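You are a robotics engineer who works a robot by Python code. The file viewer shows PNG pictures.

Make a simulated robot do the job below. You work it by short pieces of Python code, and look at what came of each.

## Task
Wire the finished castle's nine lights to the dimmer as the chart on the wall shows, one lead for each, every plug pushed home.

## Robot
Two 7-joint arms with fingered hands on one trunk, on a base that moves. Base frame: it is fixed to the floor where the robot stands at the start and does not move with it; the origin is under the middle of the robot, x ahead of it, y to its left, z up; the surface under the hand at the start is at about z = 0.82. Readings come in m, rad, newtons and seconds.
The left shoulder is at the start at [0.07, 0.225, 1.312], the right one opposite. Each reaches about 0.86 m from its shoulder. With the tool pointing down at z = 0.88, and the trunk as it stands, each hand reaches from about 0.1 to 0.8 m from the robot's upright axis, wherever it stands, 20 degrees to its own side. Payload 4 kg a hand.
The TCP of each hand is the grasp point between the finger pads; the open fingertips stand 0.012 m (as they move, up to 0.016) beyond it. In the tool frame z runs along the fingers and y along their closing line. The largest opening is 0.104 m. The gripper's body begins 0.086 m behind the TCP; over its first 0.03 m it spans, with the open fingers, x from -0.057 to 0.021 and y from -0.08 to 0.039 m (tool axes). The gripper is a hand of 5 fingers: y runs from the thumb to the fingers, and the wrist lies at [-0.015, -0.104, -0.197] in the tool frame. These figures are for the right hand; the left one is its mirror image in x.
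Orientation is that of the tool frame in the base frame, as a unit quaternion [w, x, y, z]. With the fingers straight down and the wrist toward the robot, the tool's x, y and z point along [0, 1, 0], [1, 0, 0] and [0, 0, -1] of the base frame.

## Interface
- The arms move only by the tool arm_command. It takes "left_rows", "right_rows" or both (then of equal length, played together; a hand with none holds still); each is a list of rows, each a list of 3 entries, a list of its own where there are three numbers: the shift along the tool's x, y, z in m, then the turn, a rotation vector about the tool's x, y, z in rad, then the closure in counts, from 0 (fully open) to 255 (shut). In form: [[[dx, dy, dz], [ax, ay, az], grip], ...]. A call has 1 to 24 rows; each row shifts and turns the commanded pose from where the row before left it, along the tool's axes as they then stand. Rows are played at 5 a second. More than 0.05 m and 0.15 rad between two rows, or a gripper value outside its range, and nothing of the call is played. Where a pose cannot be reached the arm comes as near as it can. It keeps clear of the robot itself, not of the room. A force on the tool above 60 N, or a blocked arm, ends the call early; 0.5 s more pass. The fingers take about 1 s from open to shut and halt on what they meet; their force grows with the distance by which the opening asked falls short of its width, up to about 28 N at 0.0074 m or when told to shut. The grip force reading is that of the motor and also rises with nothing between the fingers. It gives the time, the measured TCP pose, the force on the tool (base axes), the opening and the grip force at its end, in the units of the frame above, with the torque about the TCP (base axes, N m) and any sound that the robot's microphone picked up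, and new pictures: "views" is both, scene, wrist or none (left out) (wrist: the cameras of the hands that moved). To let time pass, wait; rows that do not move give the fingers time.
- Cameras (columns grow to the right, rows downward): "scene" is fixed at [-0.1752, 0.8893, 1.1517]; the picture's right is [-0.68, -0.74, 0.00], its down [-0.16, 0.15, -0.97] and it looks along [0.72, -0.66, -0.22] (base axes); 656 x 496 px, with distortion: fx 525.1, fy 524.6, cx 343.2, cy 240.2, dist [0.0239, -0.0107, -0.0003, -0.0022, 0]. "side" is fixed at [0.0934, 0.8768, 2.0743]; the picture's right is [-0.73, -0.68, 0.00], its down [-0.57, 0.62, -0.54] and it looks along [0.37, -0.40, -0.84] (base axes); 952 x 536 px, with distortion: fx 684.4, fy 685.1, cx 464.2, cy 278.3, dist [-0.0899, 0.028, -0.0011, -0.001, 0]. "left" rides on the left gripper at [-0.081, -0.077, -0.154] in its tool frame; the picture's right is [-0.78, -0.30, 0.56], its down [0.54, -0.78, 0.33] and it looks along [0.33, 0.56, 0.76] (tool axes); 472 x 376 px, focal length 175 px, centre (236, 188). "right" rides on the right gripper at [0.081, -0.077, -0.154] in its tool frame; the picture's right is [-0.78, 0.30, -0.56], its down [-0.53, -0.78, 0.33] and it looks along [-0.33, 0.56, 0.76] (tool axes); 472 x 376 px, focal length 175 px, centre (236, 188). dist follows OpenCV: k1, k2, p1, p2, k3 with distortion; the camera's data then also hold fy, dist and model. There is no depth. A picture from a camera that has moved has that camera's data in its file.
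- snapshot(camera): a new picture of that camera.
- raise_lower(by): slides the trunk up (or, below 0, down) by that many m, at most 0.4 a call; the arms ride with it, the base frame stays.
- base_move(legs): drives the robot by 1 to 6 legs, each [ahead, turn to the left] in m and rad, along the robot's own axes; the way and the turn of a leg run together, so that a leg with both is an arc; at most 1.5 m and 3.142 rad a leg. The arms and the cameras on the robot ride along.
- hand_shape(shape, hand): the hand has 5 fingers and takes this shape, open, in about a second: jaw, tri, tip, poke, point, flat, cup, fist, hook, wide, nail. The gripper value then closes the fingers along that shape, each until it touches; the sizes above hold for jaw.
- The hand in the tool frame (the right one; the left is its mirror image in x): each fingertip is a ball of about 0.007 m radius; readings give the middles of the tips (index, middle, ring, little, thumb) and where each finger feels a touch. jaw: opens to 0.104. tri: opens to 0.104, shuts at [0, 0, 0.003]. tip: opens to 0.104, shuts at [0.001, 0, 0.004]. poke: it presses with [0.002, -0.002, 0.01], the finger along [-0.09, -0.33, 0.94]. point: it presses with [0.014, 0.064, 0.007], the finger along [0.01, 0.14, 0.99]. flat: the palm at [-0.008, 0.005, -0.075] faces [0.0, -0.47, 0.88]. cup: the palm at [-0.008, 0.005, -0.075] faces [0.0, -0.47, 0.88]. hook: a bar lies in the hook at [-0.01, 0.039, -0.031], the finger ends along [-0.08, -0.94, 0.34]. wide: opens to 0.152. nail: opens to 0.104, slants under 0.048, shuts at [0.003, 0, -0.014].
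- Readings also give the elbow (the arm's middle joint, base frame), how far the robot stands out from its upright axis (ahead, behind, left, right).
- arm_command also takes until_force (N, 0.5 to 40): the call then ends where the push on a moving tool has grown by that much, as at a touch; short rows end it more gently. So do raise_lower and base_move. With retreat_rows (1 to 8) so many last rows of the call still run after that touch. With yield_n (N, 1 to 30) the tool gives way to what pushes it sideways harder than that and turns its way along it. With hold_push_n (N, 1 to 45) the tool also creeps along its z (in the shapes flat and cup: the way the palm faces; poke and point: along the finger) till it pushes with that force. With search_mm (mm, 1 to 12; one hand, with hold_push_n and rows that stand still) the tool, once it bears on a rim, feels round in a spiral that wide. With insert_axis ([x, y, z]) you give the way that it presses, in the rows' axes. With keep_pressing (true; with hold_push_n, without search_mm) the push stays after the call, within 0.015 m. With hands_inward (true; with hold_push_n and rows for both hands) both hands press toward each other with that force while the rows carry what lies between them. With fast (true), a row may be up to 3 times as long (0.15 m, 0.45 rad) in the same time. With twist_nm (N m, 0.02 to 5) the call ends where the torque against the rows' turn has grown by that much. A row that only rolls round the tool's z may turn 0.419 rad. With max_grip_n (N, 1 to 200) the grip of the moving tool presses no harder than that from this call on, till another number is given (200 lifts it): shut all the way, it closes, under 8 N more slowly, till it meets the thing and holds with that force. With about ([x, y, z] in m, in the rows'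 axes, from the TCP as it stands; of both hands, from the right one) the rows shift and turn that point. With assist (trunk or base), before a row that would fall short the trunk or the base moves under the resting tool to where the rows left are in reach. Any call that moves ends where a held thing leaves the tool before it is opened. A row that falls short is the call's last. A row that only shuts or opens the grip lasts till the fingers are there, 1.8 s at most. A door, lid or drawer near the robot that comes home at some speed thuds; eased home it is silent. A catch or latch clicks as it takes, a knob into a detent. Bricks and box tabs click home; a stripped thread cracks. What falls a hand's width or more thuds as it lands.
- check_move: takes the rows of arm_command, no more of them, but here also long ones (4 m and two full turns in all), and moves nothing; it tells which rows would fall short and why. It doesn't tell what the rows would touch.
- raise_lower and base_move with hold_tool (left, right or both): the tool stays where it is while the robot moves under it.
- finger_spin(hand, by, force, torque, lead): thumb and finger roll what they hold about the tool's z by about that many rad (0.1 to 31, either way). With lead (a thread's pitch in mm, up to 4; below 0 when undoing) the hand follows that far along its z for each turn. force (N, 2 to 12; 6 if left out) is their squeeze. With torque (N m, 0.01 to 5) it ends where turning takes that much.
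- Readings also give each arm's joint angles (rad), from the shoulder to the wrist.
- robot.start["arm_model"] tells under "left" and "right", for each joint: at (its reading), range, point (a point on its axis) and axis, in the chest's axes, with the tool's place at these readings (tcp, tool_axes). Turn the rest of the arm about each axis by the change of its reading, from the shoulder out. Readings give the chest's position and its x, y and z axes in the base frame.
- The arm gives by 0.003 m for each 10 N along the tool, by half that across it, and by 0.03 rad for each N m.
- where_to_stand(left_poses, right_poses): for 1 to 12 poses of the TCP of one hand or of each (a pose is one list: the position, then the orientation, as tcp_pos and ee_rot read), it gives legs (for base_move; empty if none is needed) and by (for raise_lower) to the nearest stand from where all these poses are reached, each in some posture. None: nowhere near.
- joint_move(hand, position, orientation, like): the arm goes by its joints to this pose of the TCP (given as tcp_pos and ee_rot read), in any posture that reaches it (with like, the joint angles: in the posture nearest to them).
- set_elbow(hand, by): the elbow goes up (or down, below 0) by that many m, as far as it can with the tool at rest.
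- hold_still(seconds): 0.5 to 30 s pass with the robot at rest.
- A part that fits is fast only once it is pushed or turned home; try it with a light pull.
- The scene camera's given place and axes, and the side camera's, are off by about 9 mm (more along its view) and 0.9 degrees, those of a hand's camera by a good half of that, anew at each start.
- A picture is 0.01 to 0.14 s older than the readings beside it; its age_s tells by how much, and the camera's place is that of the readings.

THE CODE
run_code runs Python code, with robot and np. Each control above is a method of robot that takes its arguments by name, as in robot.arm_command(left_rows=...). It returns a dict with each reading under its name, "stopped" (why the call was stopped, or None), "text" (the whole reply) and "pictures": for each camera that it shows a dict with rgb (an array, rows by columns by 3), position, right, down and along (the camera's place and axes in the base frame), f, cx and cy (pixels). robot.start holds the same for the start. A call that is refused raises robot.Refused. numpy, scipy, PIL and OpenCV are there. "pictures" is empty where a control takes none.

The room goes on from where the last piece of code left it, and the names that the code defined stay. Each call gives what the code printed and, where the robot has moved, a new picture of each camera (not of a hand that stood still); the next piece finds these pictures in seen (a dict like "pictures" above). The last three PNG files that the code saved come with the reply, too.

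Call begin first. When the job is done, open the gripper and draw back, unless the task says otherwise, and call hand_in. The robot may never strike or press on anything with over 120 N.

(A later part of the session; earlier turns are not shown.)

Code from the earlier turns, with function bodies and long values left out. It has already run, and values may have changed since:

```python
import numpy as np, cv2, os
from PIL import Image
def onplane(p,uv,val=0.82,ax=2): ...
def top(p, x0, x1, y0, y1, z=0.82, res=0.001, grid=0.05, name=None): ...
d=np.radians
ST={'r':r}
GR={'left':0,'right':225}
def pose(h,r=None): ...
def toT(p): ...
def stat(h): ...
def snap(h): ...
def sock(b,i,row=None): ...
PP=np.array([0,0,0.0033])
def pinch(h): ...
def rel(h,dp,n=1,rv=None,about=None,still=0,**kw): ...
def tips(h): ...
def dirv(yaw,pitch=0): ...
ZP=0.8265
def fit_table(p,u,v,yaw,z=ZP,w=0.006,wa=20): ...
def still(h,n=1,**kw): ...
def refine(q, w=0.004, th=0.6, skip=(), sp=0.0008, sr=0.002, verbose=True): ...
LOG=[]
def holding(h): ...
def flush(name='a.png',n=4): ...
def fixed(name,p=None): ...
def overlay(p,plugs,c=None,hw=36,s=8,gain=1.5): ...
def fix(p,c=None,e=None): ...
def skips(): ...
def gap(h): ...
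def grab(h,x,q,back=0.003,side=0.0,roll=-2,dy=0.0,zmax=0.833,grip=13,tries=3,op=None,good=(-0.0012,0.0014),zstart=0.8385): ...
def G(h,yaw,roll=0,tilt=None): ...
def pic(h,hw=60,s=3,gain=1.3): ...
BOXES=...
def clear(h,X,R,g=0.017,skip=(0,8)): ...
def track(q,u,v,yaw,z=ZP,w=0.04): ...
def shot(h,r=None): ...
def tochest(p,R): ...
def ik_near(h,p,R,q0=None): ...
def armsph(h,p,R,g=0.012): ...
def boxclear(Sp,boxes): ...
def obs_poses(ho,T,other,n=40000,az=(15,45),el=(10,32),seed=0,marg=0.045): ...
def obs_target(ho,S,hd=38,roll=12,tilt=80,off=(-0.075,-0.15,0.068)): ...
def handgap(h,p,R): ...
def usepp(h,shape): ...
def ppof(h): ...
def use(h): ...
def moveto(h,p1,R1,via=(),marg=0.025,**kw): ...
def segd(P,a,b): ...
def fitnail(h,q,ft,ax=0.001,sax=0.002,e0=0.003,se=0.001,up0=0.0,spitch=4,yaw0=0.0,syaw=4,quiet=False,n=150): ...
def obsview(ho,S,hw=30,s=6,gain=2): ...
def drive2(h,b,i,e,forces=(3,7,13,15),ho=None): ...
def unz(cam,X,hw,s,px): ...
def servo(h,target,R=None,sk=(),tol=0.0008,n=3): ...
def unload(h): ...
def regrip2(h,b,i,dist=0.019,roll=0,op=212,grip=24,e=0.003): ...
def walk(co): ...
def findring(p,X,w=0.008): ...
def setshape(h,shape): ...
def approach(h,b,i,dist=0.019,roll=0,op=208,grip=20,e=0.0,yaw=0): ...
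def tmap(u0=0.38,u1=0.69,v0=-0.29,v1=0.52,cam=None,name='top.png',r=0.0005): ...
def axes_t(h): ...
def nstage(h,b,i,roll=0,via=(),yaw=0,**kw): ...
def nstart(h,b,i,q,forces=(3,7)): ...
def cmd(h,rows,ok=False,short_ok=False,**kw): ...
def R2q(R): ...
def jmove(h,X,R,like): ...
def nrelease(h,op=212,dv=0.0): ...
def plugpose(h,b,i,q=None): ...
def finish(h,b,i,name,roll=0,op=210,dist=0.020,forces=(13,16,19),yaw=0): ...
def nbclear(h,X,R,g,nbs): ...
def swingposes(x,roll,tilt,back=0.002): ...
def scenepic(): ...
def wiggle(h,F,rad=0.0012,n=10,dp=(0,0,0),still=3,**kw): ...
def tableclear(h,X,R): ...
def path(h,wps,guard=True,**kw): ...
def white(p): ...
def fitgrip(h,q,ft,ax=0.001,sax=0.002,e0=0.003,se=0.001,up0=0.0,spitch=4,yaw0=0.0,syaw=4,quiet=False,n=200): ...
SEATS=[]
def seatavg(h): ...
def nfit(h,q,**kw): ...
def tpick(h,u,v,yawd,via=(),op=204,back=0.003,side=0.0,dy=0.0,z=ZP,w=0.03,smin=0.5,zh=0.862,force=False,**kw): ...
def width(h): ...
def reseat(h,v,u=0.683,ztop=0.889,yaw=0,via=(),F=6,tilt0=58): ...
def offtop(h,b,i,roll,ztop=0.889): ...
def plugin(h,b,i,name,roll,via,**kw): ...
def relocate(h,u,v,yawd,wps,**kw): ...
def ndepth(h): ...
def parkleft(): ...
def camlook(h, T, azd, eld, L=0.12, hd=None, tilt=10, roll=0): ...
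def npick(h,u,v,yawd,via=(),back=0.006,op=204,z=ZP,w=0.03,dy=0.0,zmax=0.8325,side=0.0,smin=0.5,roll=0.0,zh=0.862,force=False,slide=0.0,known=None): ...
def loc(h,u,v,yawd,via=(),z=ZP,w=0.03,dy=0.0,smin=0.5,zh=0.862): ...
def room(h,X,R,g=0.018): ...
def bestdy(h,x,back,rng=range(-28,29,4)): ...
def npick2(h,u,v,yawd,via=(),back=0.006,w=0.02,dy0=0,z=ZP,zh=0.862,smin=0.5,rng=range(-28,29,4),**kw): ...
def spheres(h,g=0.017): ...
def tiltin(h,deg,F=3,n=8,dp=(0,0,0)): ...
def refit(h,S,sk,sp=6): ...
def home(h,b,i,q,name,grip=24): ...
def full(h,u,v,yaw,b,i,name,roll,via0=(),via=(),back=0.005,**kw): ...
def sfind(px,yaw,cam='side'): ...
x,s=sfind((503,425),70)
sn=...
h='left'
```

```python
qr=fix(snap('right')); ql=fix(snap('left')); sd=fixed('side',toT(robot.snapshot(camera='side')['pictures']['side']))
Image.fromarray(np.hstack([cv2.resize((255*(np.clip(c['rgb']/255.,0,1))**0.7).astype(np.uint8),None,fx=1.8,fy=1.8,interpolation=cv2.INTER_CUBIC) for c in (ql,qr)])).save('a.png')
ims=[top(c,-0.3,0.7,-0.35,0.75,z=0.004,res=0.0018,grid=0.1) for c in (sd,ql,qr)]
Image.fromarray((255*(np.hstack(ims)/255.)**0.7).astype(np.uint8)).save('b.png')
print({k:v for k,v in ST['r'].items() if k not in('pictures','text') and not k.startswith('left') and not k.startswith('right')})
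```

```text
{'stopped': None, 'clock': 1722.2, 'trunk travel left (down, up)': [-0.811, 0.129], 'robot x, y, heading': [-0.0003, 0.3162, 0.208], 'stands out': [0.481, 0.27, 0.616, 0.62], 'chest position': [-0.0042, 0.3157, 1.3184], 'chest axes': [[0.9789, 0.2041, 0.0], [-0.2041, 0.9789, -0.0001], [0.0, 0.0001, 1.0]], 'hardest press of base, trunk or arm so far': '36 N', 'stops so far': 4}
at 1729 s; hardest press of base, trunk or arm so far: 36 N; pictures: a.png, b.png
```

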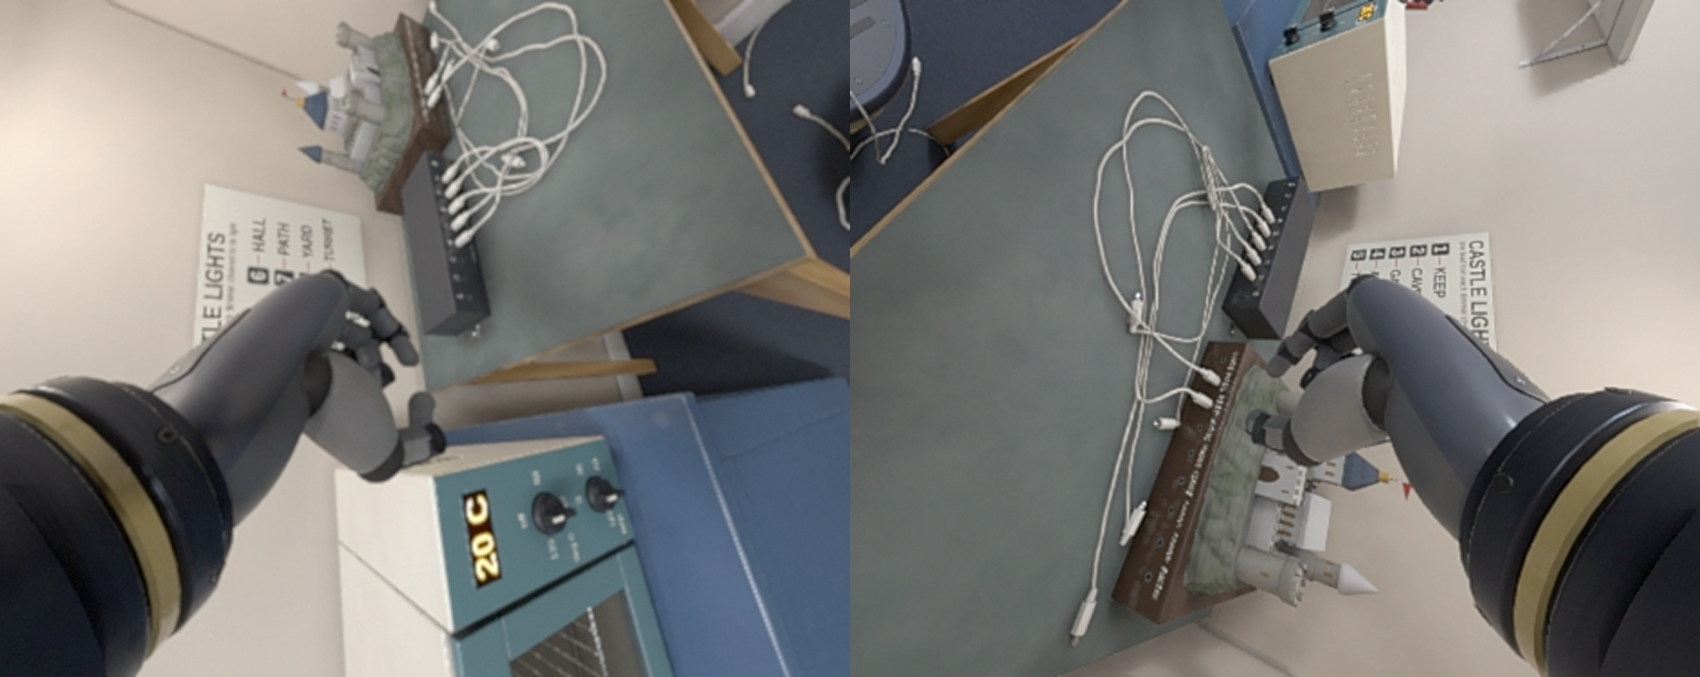

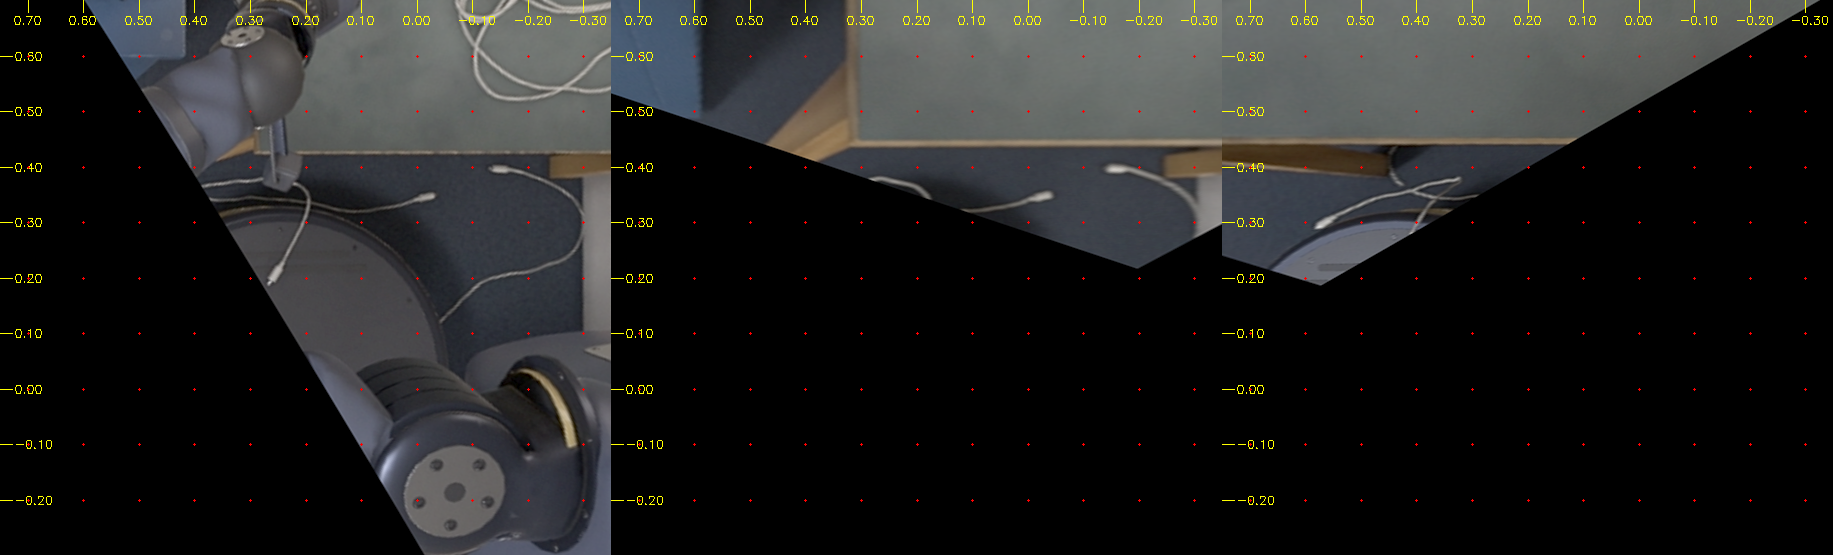

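```python
for h,X,R in (('right',(0.33,-0.06,0.98),G('right',25,35,8)),('left',(0.30,0.62,0.98),G('left',-15,35,8))):
    use(h); p=np.array(X)-R@PP; qq,err,pts=ik_near(h,p,R); print(h,np.round(qq,2),err,np.round(pts[3],2), 'cam',R@np.array([0.33*(1 if h=='left' else -1),0.56,0.76]))
h='right'; use(h); path(h,[((0.33,-0.06,0.98),G(h,25,35,8))],tail=1,views='wrist',short_ok=True); stat(h); qr=fix(shot(h))
h='left'; use(h); path(h,[((0.36,0.58,1.04),G(h,0,20,15)),((0.30,0.62,0.98),G(h,-15,35,8))],tail=1,views='wrist',short_ok=True); stat(h); ql=fix(shot(h))
gam=lambda im,g=0.7:(255*(np.clip(im/255.,0,1))**g).astype(np.uint8)
Image.fromarray(np.hstack([cv2.resize(gam(c['rgb']),None,fx=1.8,fy=1.8,interpolation=cv2.INTER_CUBIC) for c in (ql,qr)])).save('a.png')
Image.fromarray(gam(np.hstack([top(c,-0.8,0.6,-0.4,1.0,z=0.004,res=0.0018,grid=0.1) for c in (ql,qr)]))).save('b.png')
```

```text
right [ 1.66  1.74 -2.17  2.46  1.16 -1.15 -1.29] 0.0047432910519654104 [ 0.1  -0.24  1.3 ] cam [ 0.3695  0.2312 -0.9001]
left [ 1.85  1.38 -2.51  2.46  1.07 -1.04 -0.76] 0.024359890964063925 [0.19 0.86 1.32] cam [ 0.404  -0.1635 -0.9001]
right p [ 0.3305 -0.058   0.9826] F [ 0.3  0.3 -0.2] w 0.0211 gf 0.1 elb [ 0.093 -0.244  1.308] q [ 1.52  1.74 -2.05  2.49  1.13 -1.14 -1.25]
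  !! left hand out of reach, approached as far as the arm can: row 6 (row 6: joint 4 at its end (1 is at the shoulder); short by 0.023 m and 0.087 rad)
left p [0.3686 0.5852 1.0255] F [ 0.6 -0.7  0.2] w 0.0182 gf 0.1 elb [0.162 0.866 1.314] q [ 1.91  1.5  -2.23  2.52  1.31 -0.99 -0.67]
at 1738 s; hardest press of base, trunk or arm so far: 36 N; pictures: scene, right, left, side, a.png, b.png
```

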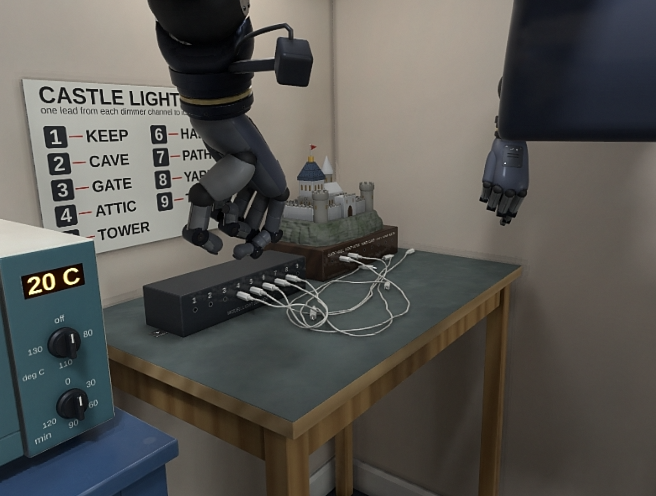

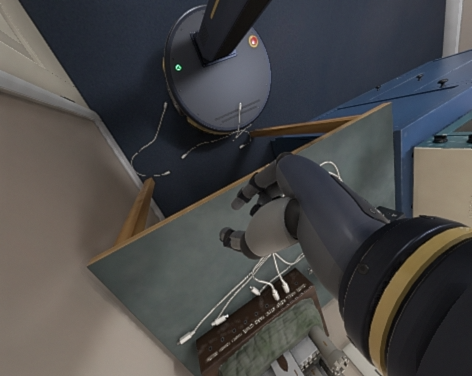

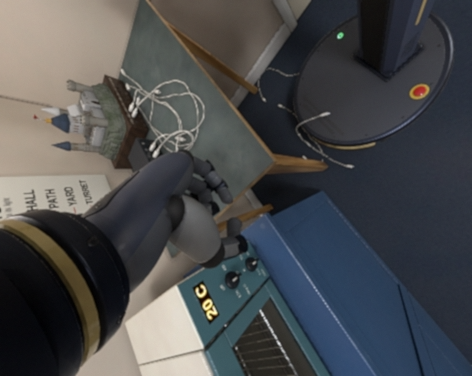

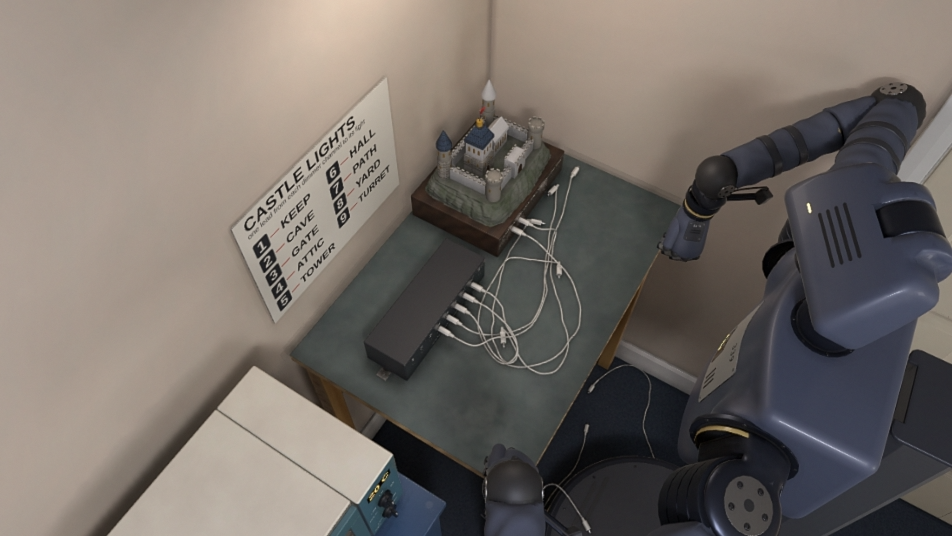

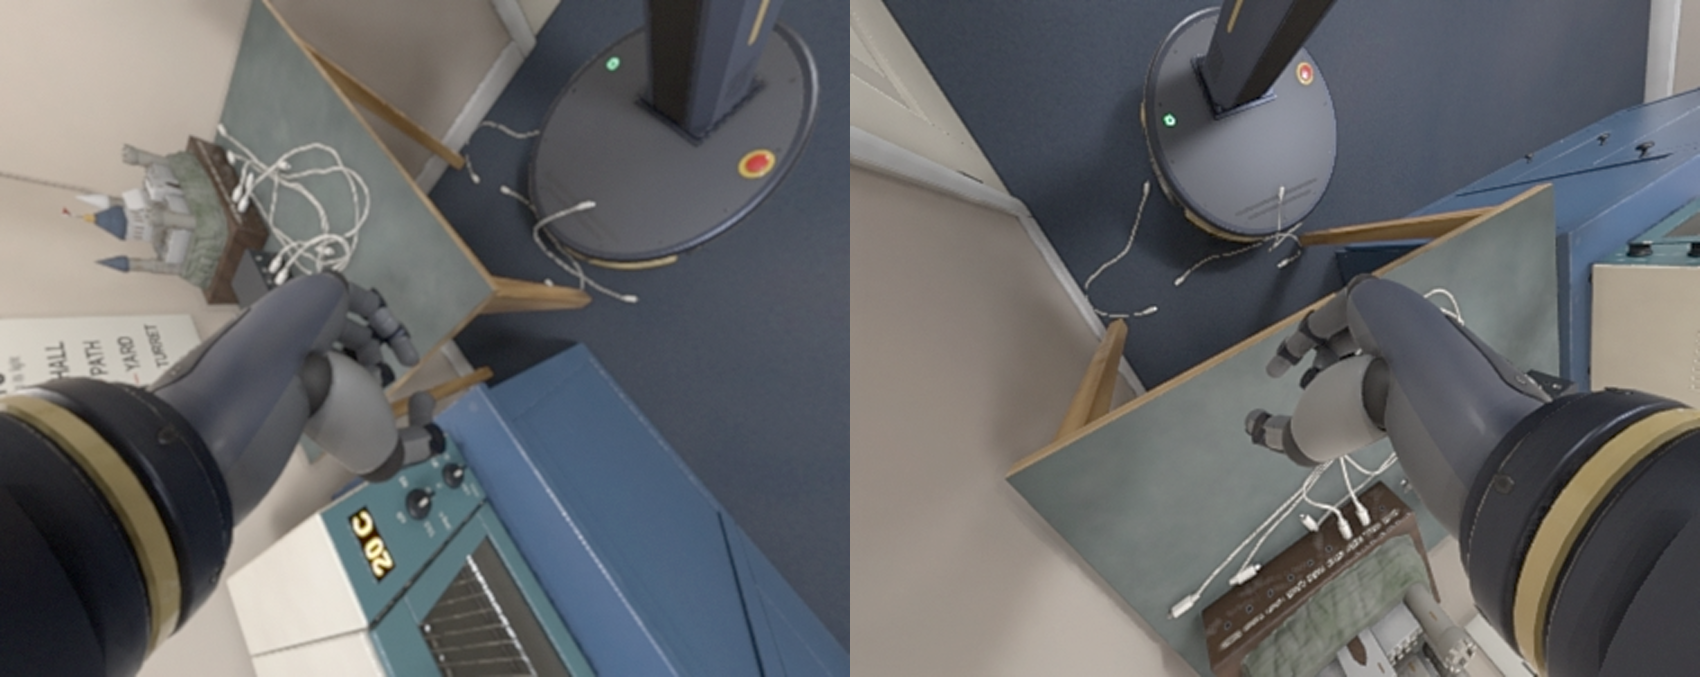

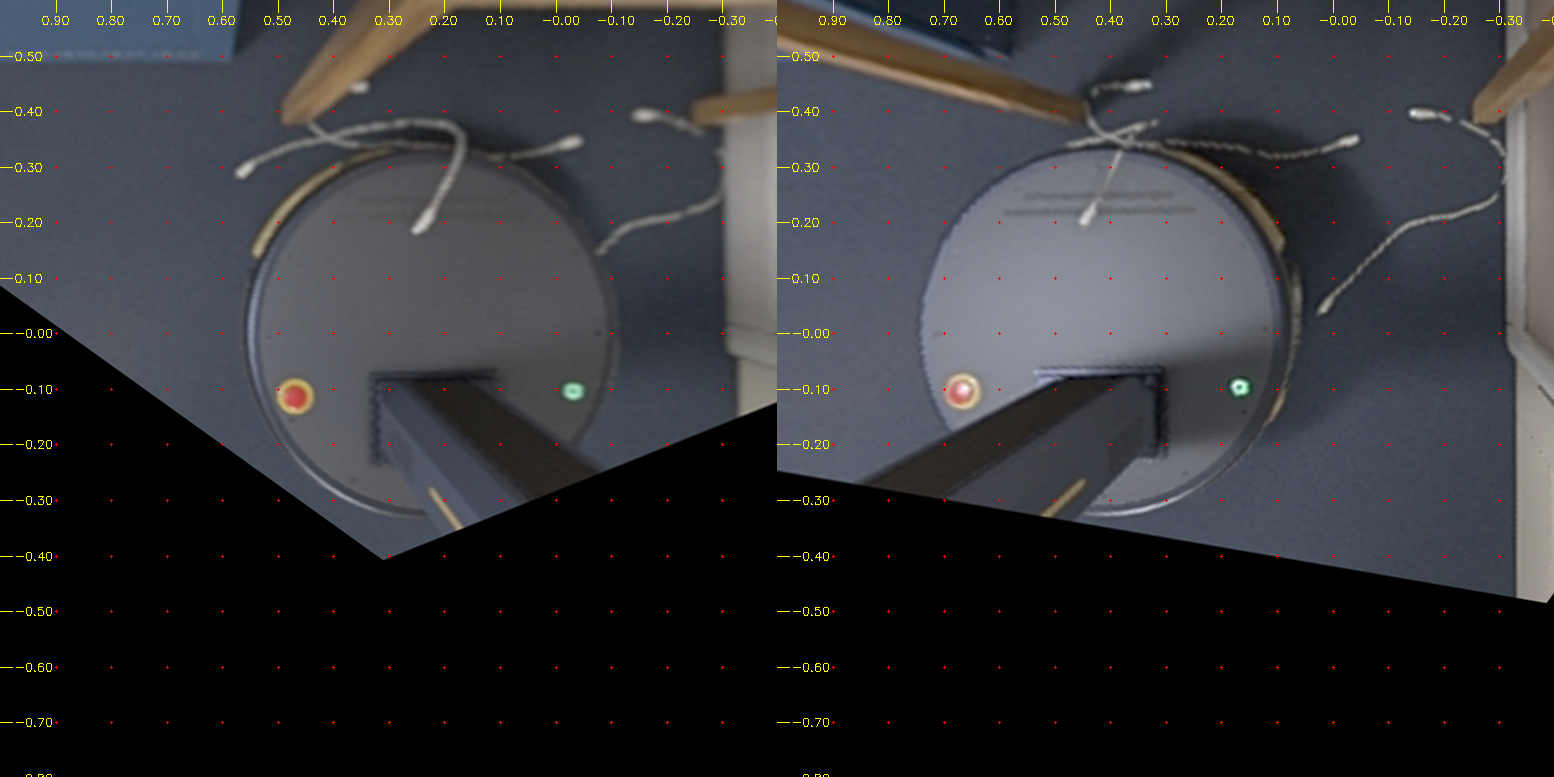

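```python
h='right'; use(h); TILT=d(48); GR[h]=255
X=np.array([0.635,-0.195,0.865]); R=G(h,-25,15); print(clear(h,X,R,0.008),clear(h,[0.652,-0.213,0.831],R,0.008))
path(h,[((0.47,-0.10,0.95),G(h,0,20,30)),((0.59,-0.17,0.89),R),(X,R,0.015)],tail=1,views='wrist'); stat(h); tips(h)
q=refine(fix(shot(h)),skip=skips(),sp=0.0006,sr=0.001)
top(q,0.55,0.69,-0.29,-0.02,z=0.826,res=0.00025,grid=0.02,name='a.png')
```

```text
(0.0135, 'castle', 6) (-0.0088, 'castle', 7)
right p [ 0.6325 -0.1935  0.8691] F [-0.4  0.8  0.3] w 0.0 gf 10.6 elb [ 0.258 -0.211  1.247] q [ 1.16  1.2  -1.94  1.33  0.68  0.04 -0.43]
  tips [ 0.0033  0.0028  0.0042 -0.0024 -0.0051  0.003 ] w 0.0 gf 10.6 touch None F [-0.4  0.8  0.3]
rings [('C', 4), ('C', 5)] shift mm [ 0.2 -0.8 -0.3] res 0.24
at 1747 s; hardest press of base, trunk or arm so far: 36 N; pictures: scene, right, side, a.png
```

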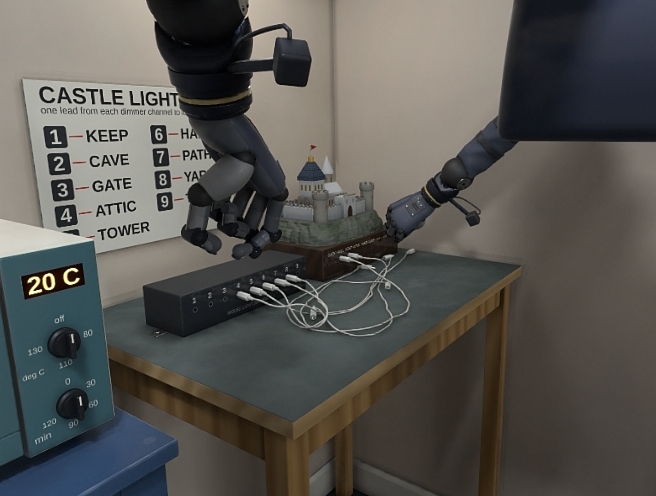

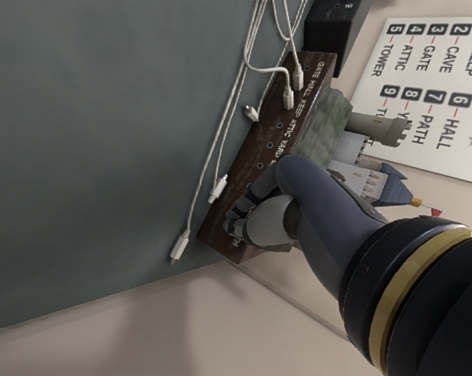

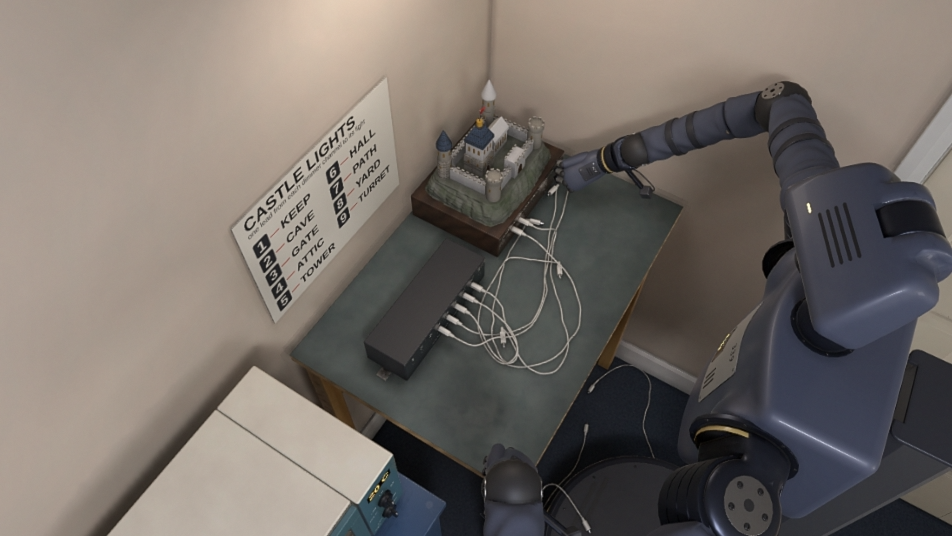

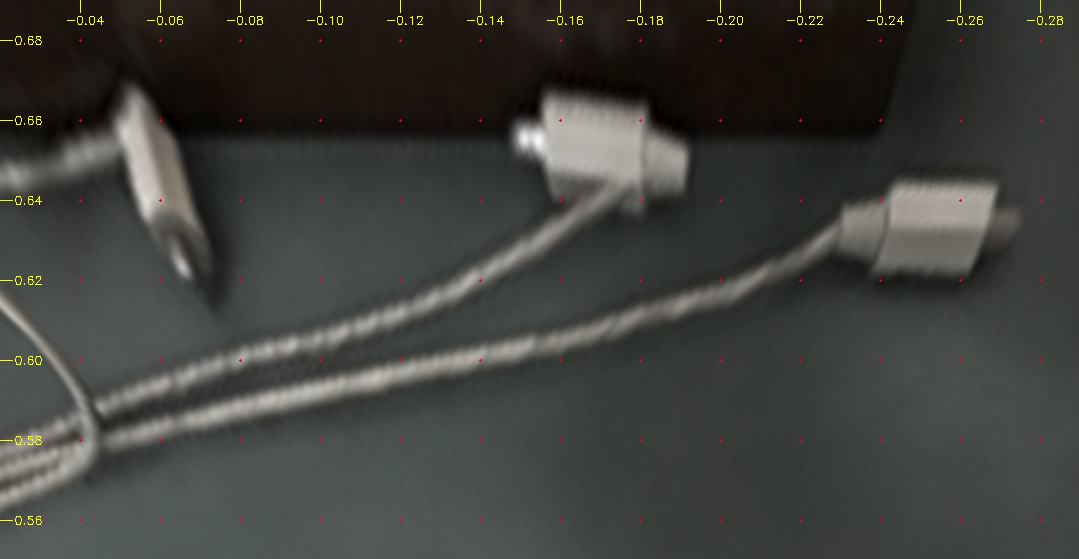

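```python
best=[]
for yw in (-40,-25,-10,0):
    for ro in (0,8,15):
        for tl in (50,58,64):
            R=G(h,yw,ro,tl); X=np.array([0.6525,-0.204,0.829])-R[:,1]*0.004; S_=armsph(h,X-R@PP,R,0.005)
            best.append((round(clear(h,X,R,0.005)[0],4),clear(h,X,R,0.005)[1:],yw,ro,tl,round(tableclear(h,X,R),3),round((S_[:,1]-S_[:,3]).min(),3)))
for b in sorted(best,reverse=True)[:14]: print(b)
```

```text
(0.0003, ('castle', 0), -10, 15, 58, np.float64(0.021), np.float64(-0.29))
(0.0003, ('castle', 0), -10, 15, 50, np.float64(0.029), np.float64(-0.288))
(0.0002, ('castle', 0), -10, 15, 64, np.float64(0.015), np.float64(-0.293))
(0.0001, ('castle', 0), -25, 15, 64, np.float64(0.015), np.float64(-0.243))
(0.0001, ('castle', 0), -25, 15, 58, np.float64(0.021), np.float64(-0.244))
(0.0001, ('castle', 0), -25, 8, 58, np.float64(0.024), np.float64(-0.26))
(0.0, ('castle', 0), -25, 8, 64, np.float64(0.017), np.float64(-0.257))
(0.0, ('castle', 0), -25, 0, 64, np.float64(0.02), np.float64(-0.271))
(0.0, ('castle', 0), -25, 0, 58, np.float64(0.027), np.float64(-0.275))
(-0.0008, ('castle', 6), -25, 0, 50, np.float64(0.035), np.float64(-0.283))
(-0.0008, ('castle', 6), -40, 0, 64, np.float64(0.02), np.float64(-0.22))
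(-0.0019, ('wall', 14), -10, 8, 58, np.float64(0.024), np.float64(-0.307))
(-0.0021, ('wall', 14), -10, 8, 50, np.float64(0.033), np.float64(-0.307))
(-0.0023, ('wall', 14), -10, 8, 64, np.float64(0.017), np.float64(-0.307))
at 1747 s; hardest press of base, trunk or arm so far: 36 N; pictures: none, as the robot has not moved
```

```python
R=G(h,-25,12,58); off=-R[:,1]*0.004; sk=skips()
path(h,[(np.array([0.645,-0.205,0.846])+off,R,0.01)],start=(q['tp'],q['tR']),tail=1,views='wrist')
q=servo(h,np.array([0.652,-0.205,0.839])+off,None,sk,tol=0.001,n=1)
rel(h,(0,0,-0.014),n=5,until_force=2,ok=True); print(pinch(h)); tips(h)
X=pinch(h)+[0,0,0.0006]
path(h,[(X+[-0.002,0.009,0],None,0.004),(X+[-0.014,0.017,0],None,0.005),(X+[-0.036,0.024,0],None,0.006),(X+[-0.04,0.02,0.025],None,0.01)],tail=1,views='wrist',ok=True); tips(h)
q=fix(shot(h)); top(q,0.55,0.69,-0.29,-0.02,z=0.826,res=0.00025,grid=0.02,name='a.png')
```

```text
servo err [1.2 0.9 1. ] F [ 0.1  0.8 -0.3]
STOPPED right stopped in row 5 (right hand): the force on the tool changed by as much as was asked; the commanded pose now lies on the row's line, as far along as the tool got
[ 0.6492 -0.209   0.828 ]
  tips [ 0.0034 -0.0057  0.0016 -0.0075  0.      0.0005] w 0.0 gf 10.6 touch None F [ 0.2 -0.4  0.4]
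  tips [ 0.0031 -0.0038  0.0011 -0.0066 -0.0002  0.0008] w 0.0 gf 11.0 touch None F [-0.4 -0.7 -0.1]
at 1762 s; hardest press of base, trunk or arm so far: 36 N; pictures: scene, right, side, a.png
```

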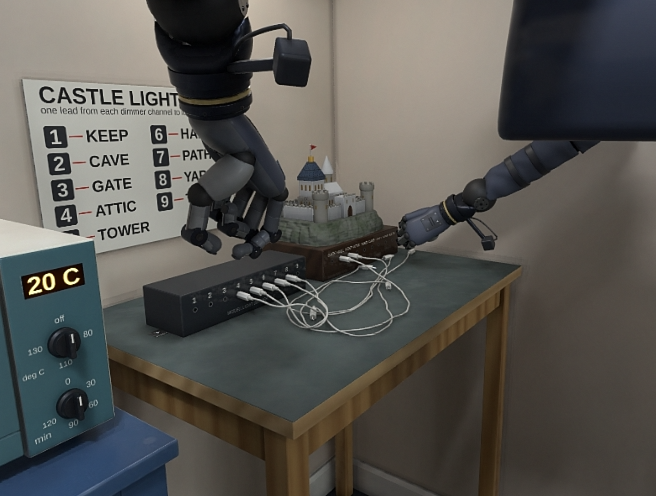

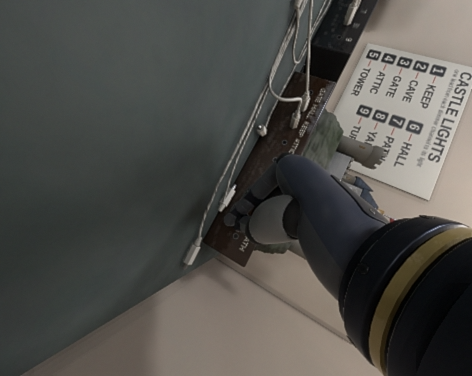

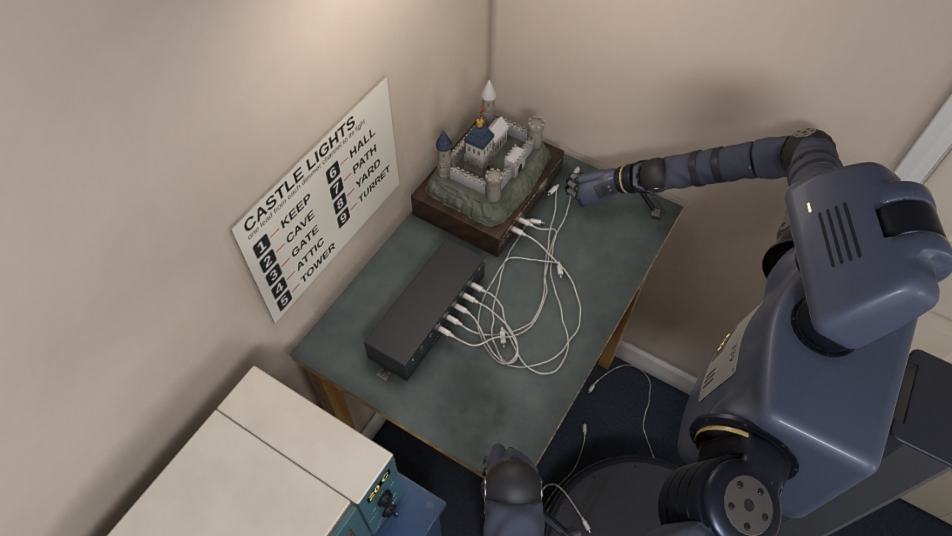

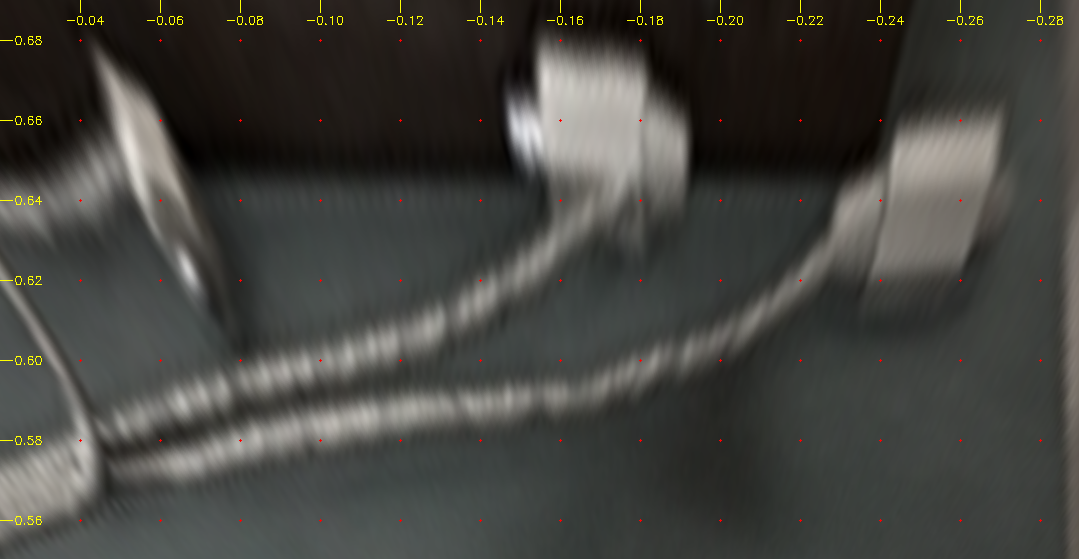

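```python
def idx(h): p,R=pose(h); return p+R@np.array(ST['r'][h+'_fingertips'][0])
def drag(h,dps,F=2,step=0.006,**kw):
    R=pose(h)[1]; rows=[]
    for dp in dps:
        dp=np.array([dp[0],dp[1],0.]); n=int(np.linalg.norm(dp)/step)+1; rows+=[[(R.T@dp/n).tolist(),[0,0,0],GR[h]]]*n
    return cmd(h,rows+[[[0,0,0],[0,0,0],GR[h]]],hold_push_n=F,insert_axis=(R.T@[0,0,-1.]).tolist(),ok=True,**kw)
GR[h]=228; still(h,3,ok=True); tips(h)
R=G(h,-15,18,50); f0=np.array(ST['r'][h+'_fingertips'][0]); off=-R@(f0-PP); T=np.array([0.642,-0.120,0.829])+off
print(clear(h,T,R,0.013),nbclear(h,T,R,0.013,[('C',3)]))
path(h,[(T+[-0.01,0,0.025],R,0.015),(T+[0,0,0.008],R,0.006)],tail=1)
rel(h,(0,0,-0.014),n=5,until_force=2,ok=True); print(idx(h))
drag(h,[(-0.03,-0.004),(-0.035,0.0)],views='wrist'); print(idx(h)); pic(h,60,3)
path(h,[(pinch(h)+[0,0,0.03],G(h,-10,5,30),0.012)],tail=1,views='wrist')
q=fix(shot(h)); top(q,0.53,0.69,-0.29,-0.02,z=0.826,res=0.00025,grid=0.02,name='b.png'); flush()
```

```text
tips [ 0.0011  0.0122  0.0038  0.0003 -0.0125  0.0032] w 0.011 gf 0.1 touch None F [-0.4 -0.5 -0.1]
(0.0103, 'castle', 7) [np.float64(42.4)]
STOPPED right stopped in row 5 (right hand): the force on the tool changed by as much as was asked; the commanded pose now lies on the row's line, as far along as the tool got
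[ 0.6422 -0.1188  0.8281]
[ 0.5764 -0.1217  0.8271]
at 1778 s; hardest press of base, trunk or arm so far: 36 N; pictures: scene, right, side, b.png, a.png
```

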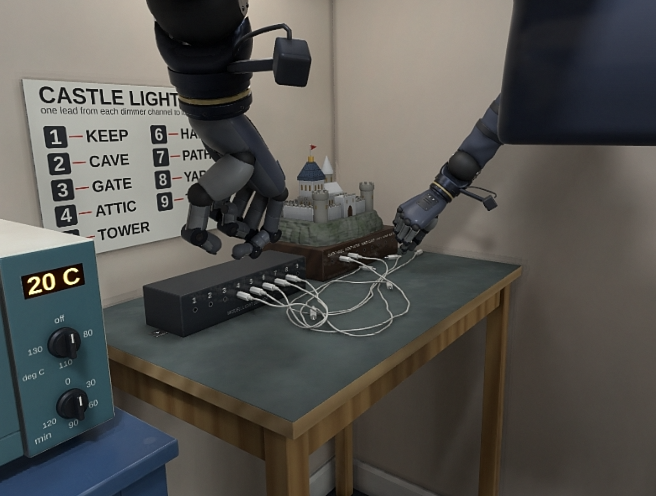

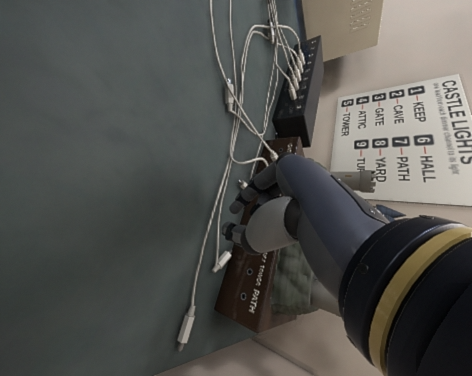

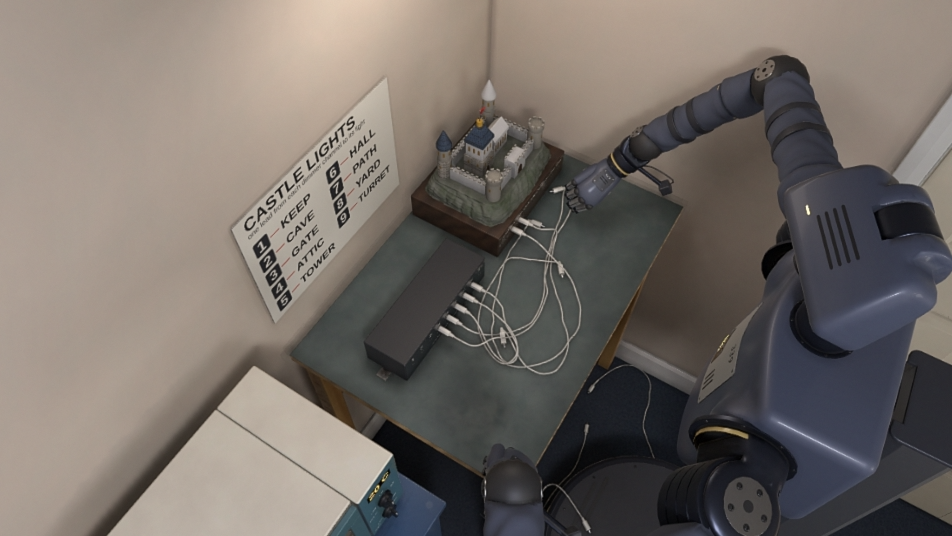

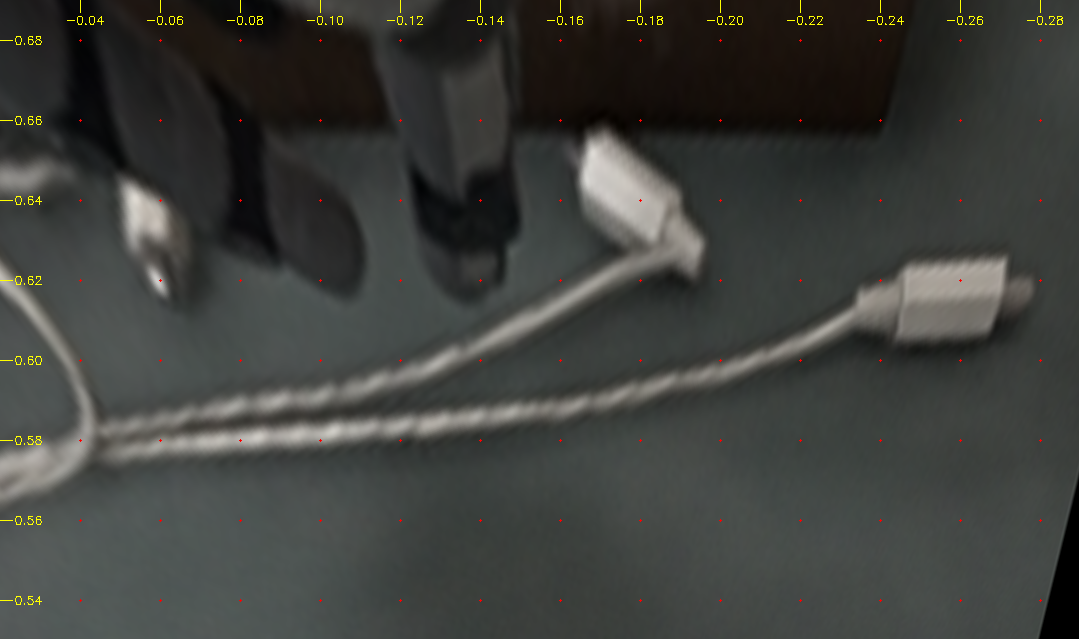

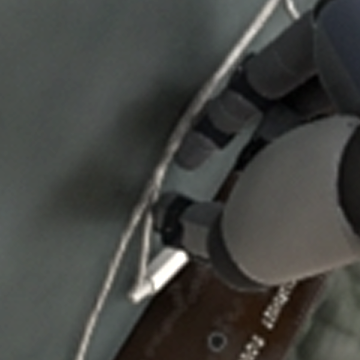

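```python
TILT=d(48); LOG.clear(); GR[h]=206
path(h,[((0.60,-0.085,0.868),G(h,0,0,32))],tail=1,views='wrist'); q=refine(fix(shot(h)),skip=skips(),sp=0.0006,sr=0.001)
x,s=track(q,0.636,-0.06,d(-165),w=0.012); print(x[:2],np.degrees(x[2]),s); LOG.append(overlay(q,[(np.r_[x[:2],ZP],dirv(x[2]))],hw=45,s=4))
for dy in (150,160,170,180,190):
    X=np.r_[x[:2],0.8284]+dirv(x[2])*0.004; R=G(h,np.degrees(x[2])+dy,-2); print(dy,round(room(h,X,R),4),round(room(h,X+[-0.003,0,0.012],R),4))
flush(); top(q,0.53,0.69,-0.2,0.07,z=0.826,res=0.00025,grid=0.02,name='b.png')
```

```text
rings [('C', 7), ('C', 8), ('C', 9)] shift mm [-0.1  0.7 -0.9] res 0.18
[ 0.6365 -0.0581] -177.5866773831943 0.8265647018738932
150 -0.0052 -0.0027
160 -0.0024 -0.0009
170 0.0025 0.003
180 0.0076 0.0076
190 0.0111 0.011
at 1785 s; hardest press of base, trunk or arm so far: 36 N; pictures: scene, right, side, a.png, b.png
```

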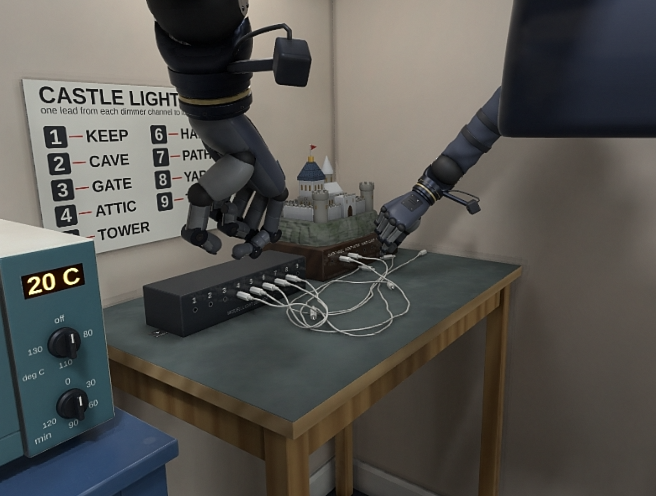

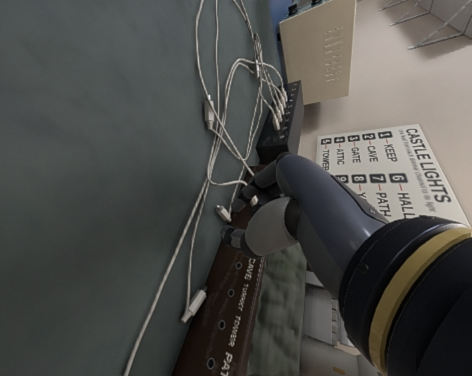

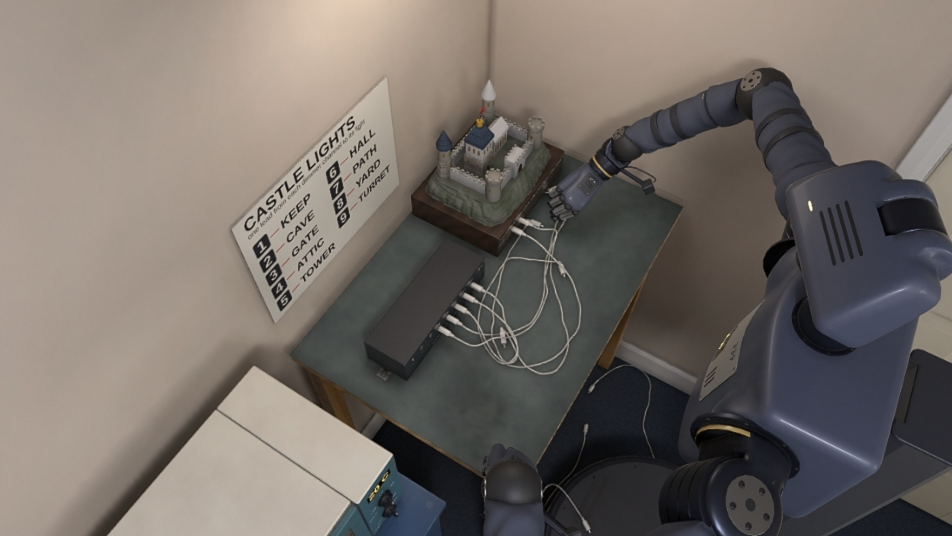

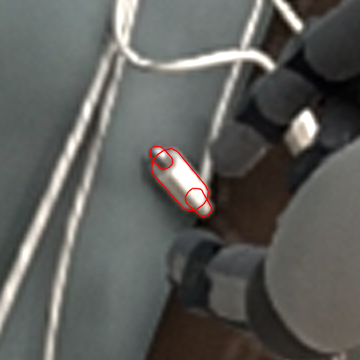

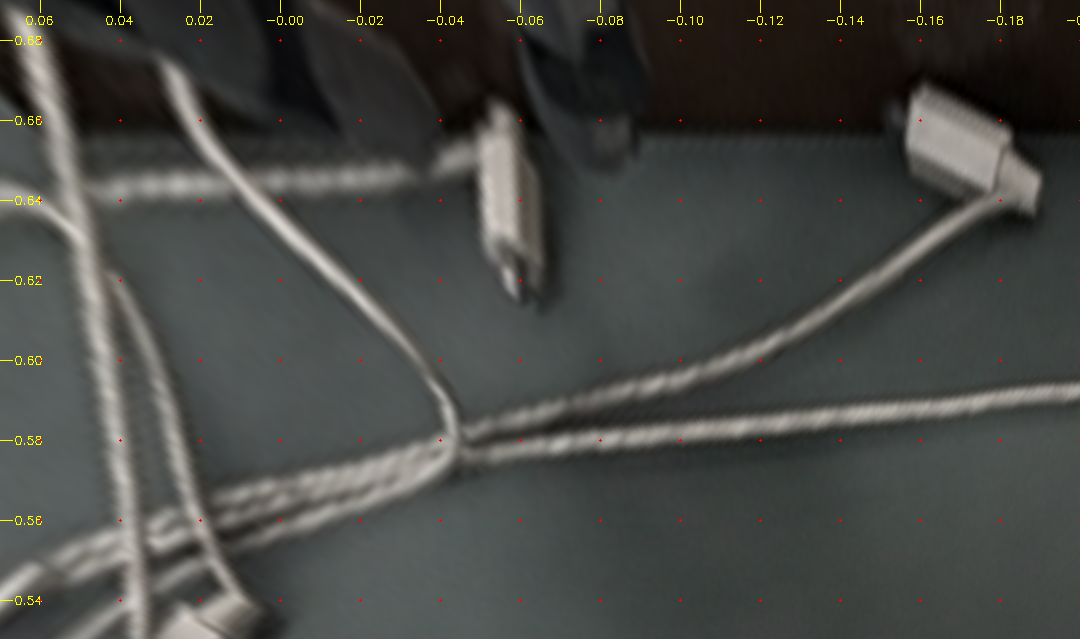

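```python
LOG.clear(); SEATS.clear()
path(h,[(np.r_[x[:2],0.85]+[-0.012,-0.002,0],G(h,np.degrees(x[2])+182,-2),0.012)],tail=1,views='wrist'); q=refine(fix(shot(h)),skip=skips(),sp=0.0006,sr=0.001)
x,s=fit_table(q,*x,w=0.004,wa=10); print(x[:2],np.degrees(x[2]),s)
ok=grab(h,x,q,back=-0.002,dy=d(180),op=206,grip=11,tries=1); print(ok)
if ok:
    X=pinch(h)
    path(h,[(X+[-0.004,-0.004,0.008],None,0.008),((0.60,-0.085,0.842),G(h,-15,-2),0.015),((0.55,-0.11,0.842),G(h,-70,-2),0.02),((0.50,-0.125,0.84),G(h,-115,-2),0.02),((0.50,-0.125,0.831),None,0.006)],tail=2,ok=True); print(holding(h)); tips(h)
    GR[h]=200; still(h,2,ok=True); path(h,[(pinch(h)+[0,0,0.015],None,0.008),(pinch(h)+[0,0,0.06],G(h,-90,0,25))],tail=1,views='wrist')
stat(h); flush(); tmap(0.35,0.69,r=0.0005)
```

```text
rings [('C', 6), ('C', 7), ('C', 8)] shift mm [-0.3 -0.1  0.6] res 0.21
[ 0.6414 -0.0616] -168.46052460503708 0.7787525160242381
STOPPED right stopped in row 6 (right hand): the force on the tool changed by as much as was asked; the commanded pose now lies on the row's line, as far along as the tool got
  touch [ 0.6405 -0.0621  0.8294]
  tips [ 0.0003  0.0183  0.0055 -0.0006 -0.0178  0.003 ] w 0.0179 gf 0.1 touch [None, None, None, None, [0.0029, -0.0206, 0.0118]] F [0.3 0.1 0.8]
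  tips [ 0.0009  0.0107  0.0038 -0.0007 -0.0108  0.0033] w 0.0082 gf 4.9 touch [[0.0032, 0.0059, 0.003], None, None, None, [0.0022, -0.0064, 0.0035]] F [ 0.5 -0.2  1.4]
  seat 1.7 gap 21.5
True
True
  tips [ 0.0009  0.0089  0.0038 -0.0004 -0.009   0.0035] w 0.0035 gf 11.0 touch [[0.0038, 0.0063, 0.0038], None, None, None, [0.0012, -0.005, 0.0031]] F [-0.5  0.1 -0.4]
right p [ 0.4994 -0.1235  0.8944] F [ 0.4 -0.8  0.6] w 0.024 gf 0.0 elb [ 0.093 -0.029  1.006] q [-0.18  0.35  0.24  2.    0.06 -1.18 -0.18]
at 1810 s; hardest press of base, trunk or arm so far: 36 N; pictures: scene, right, side, a.png, top.png
```

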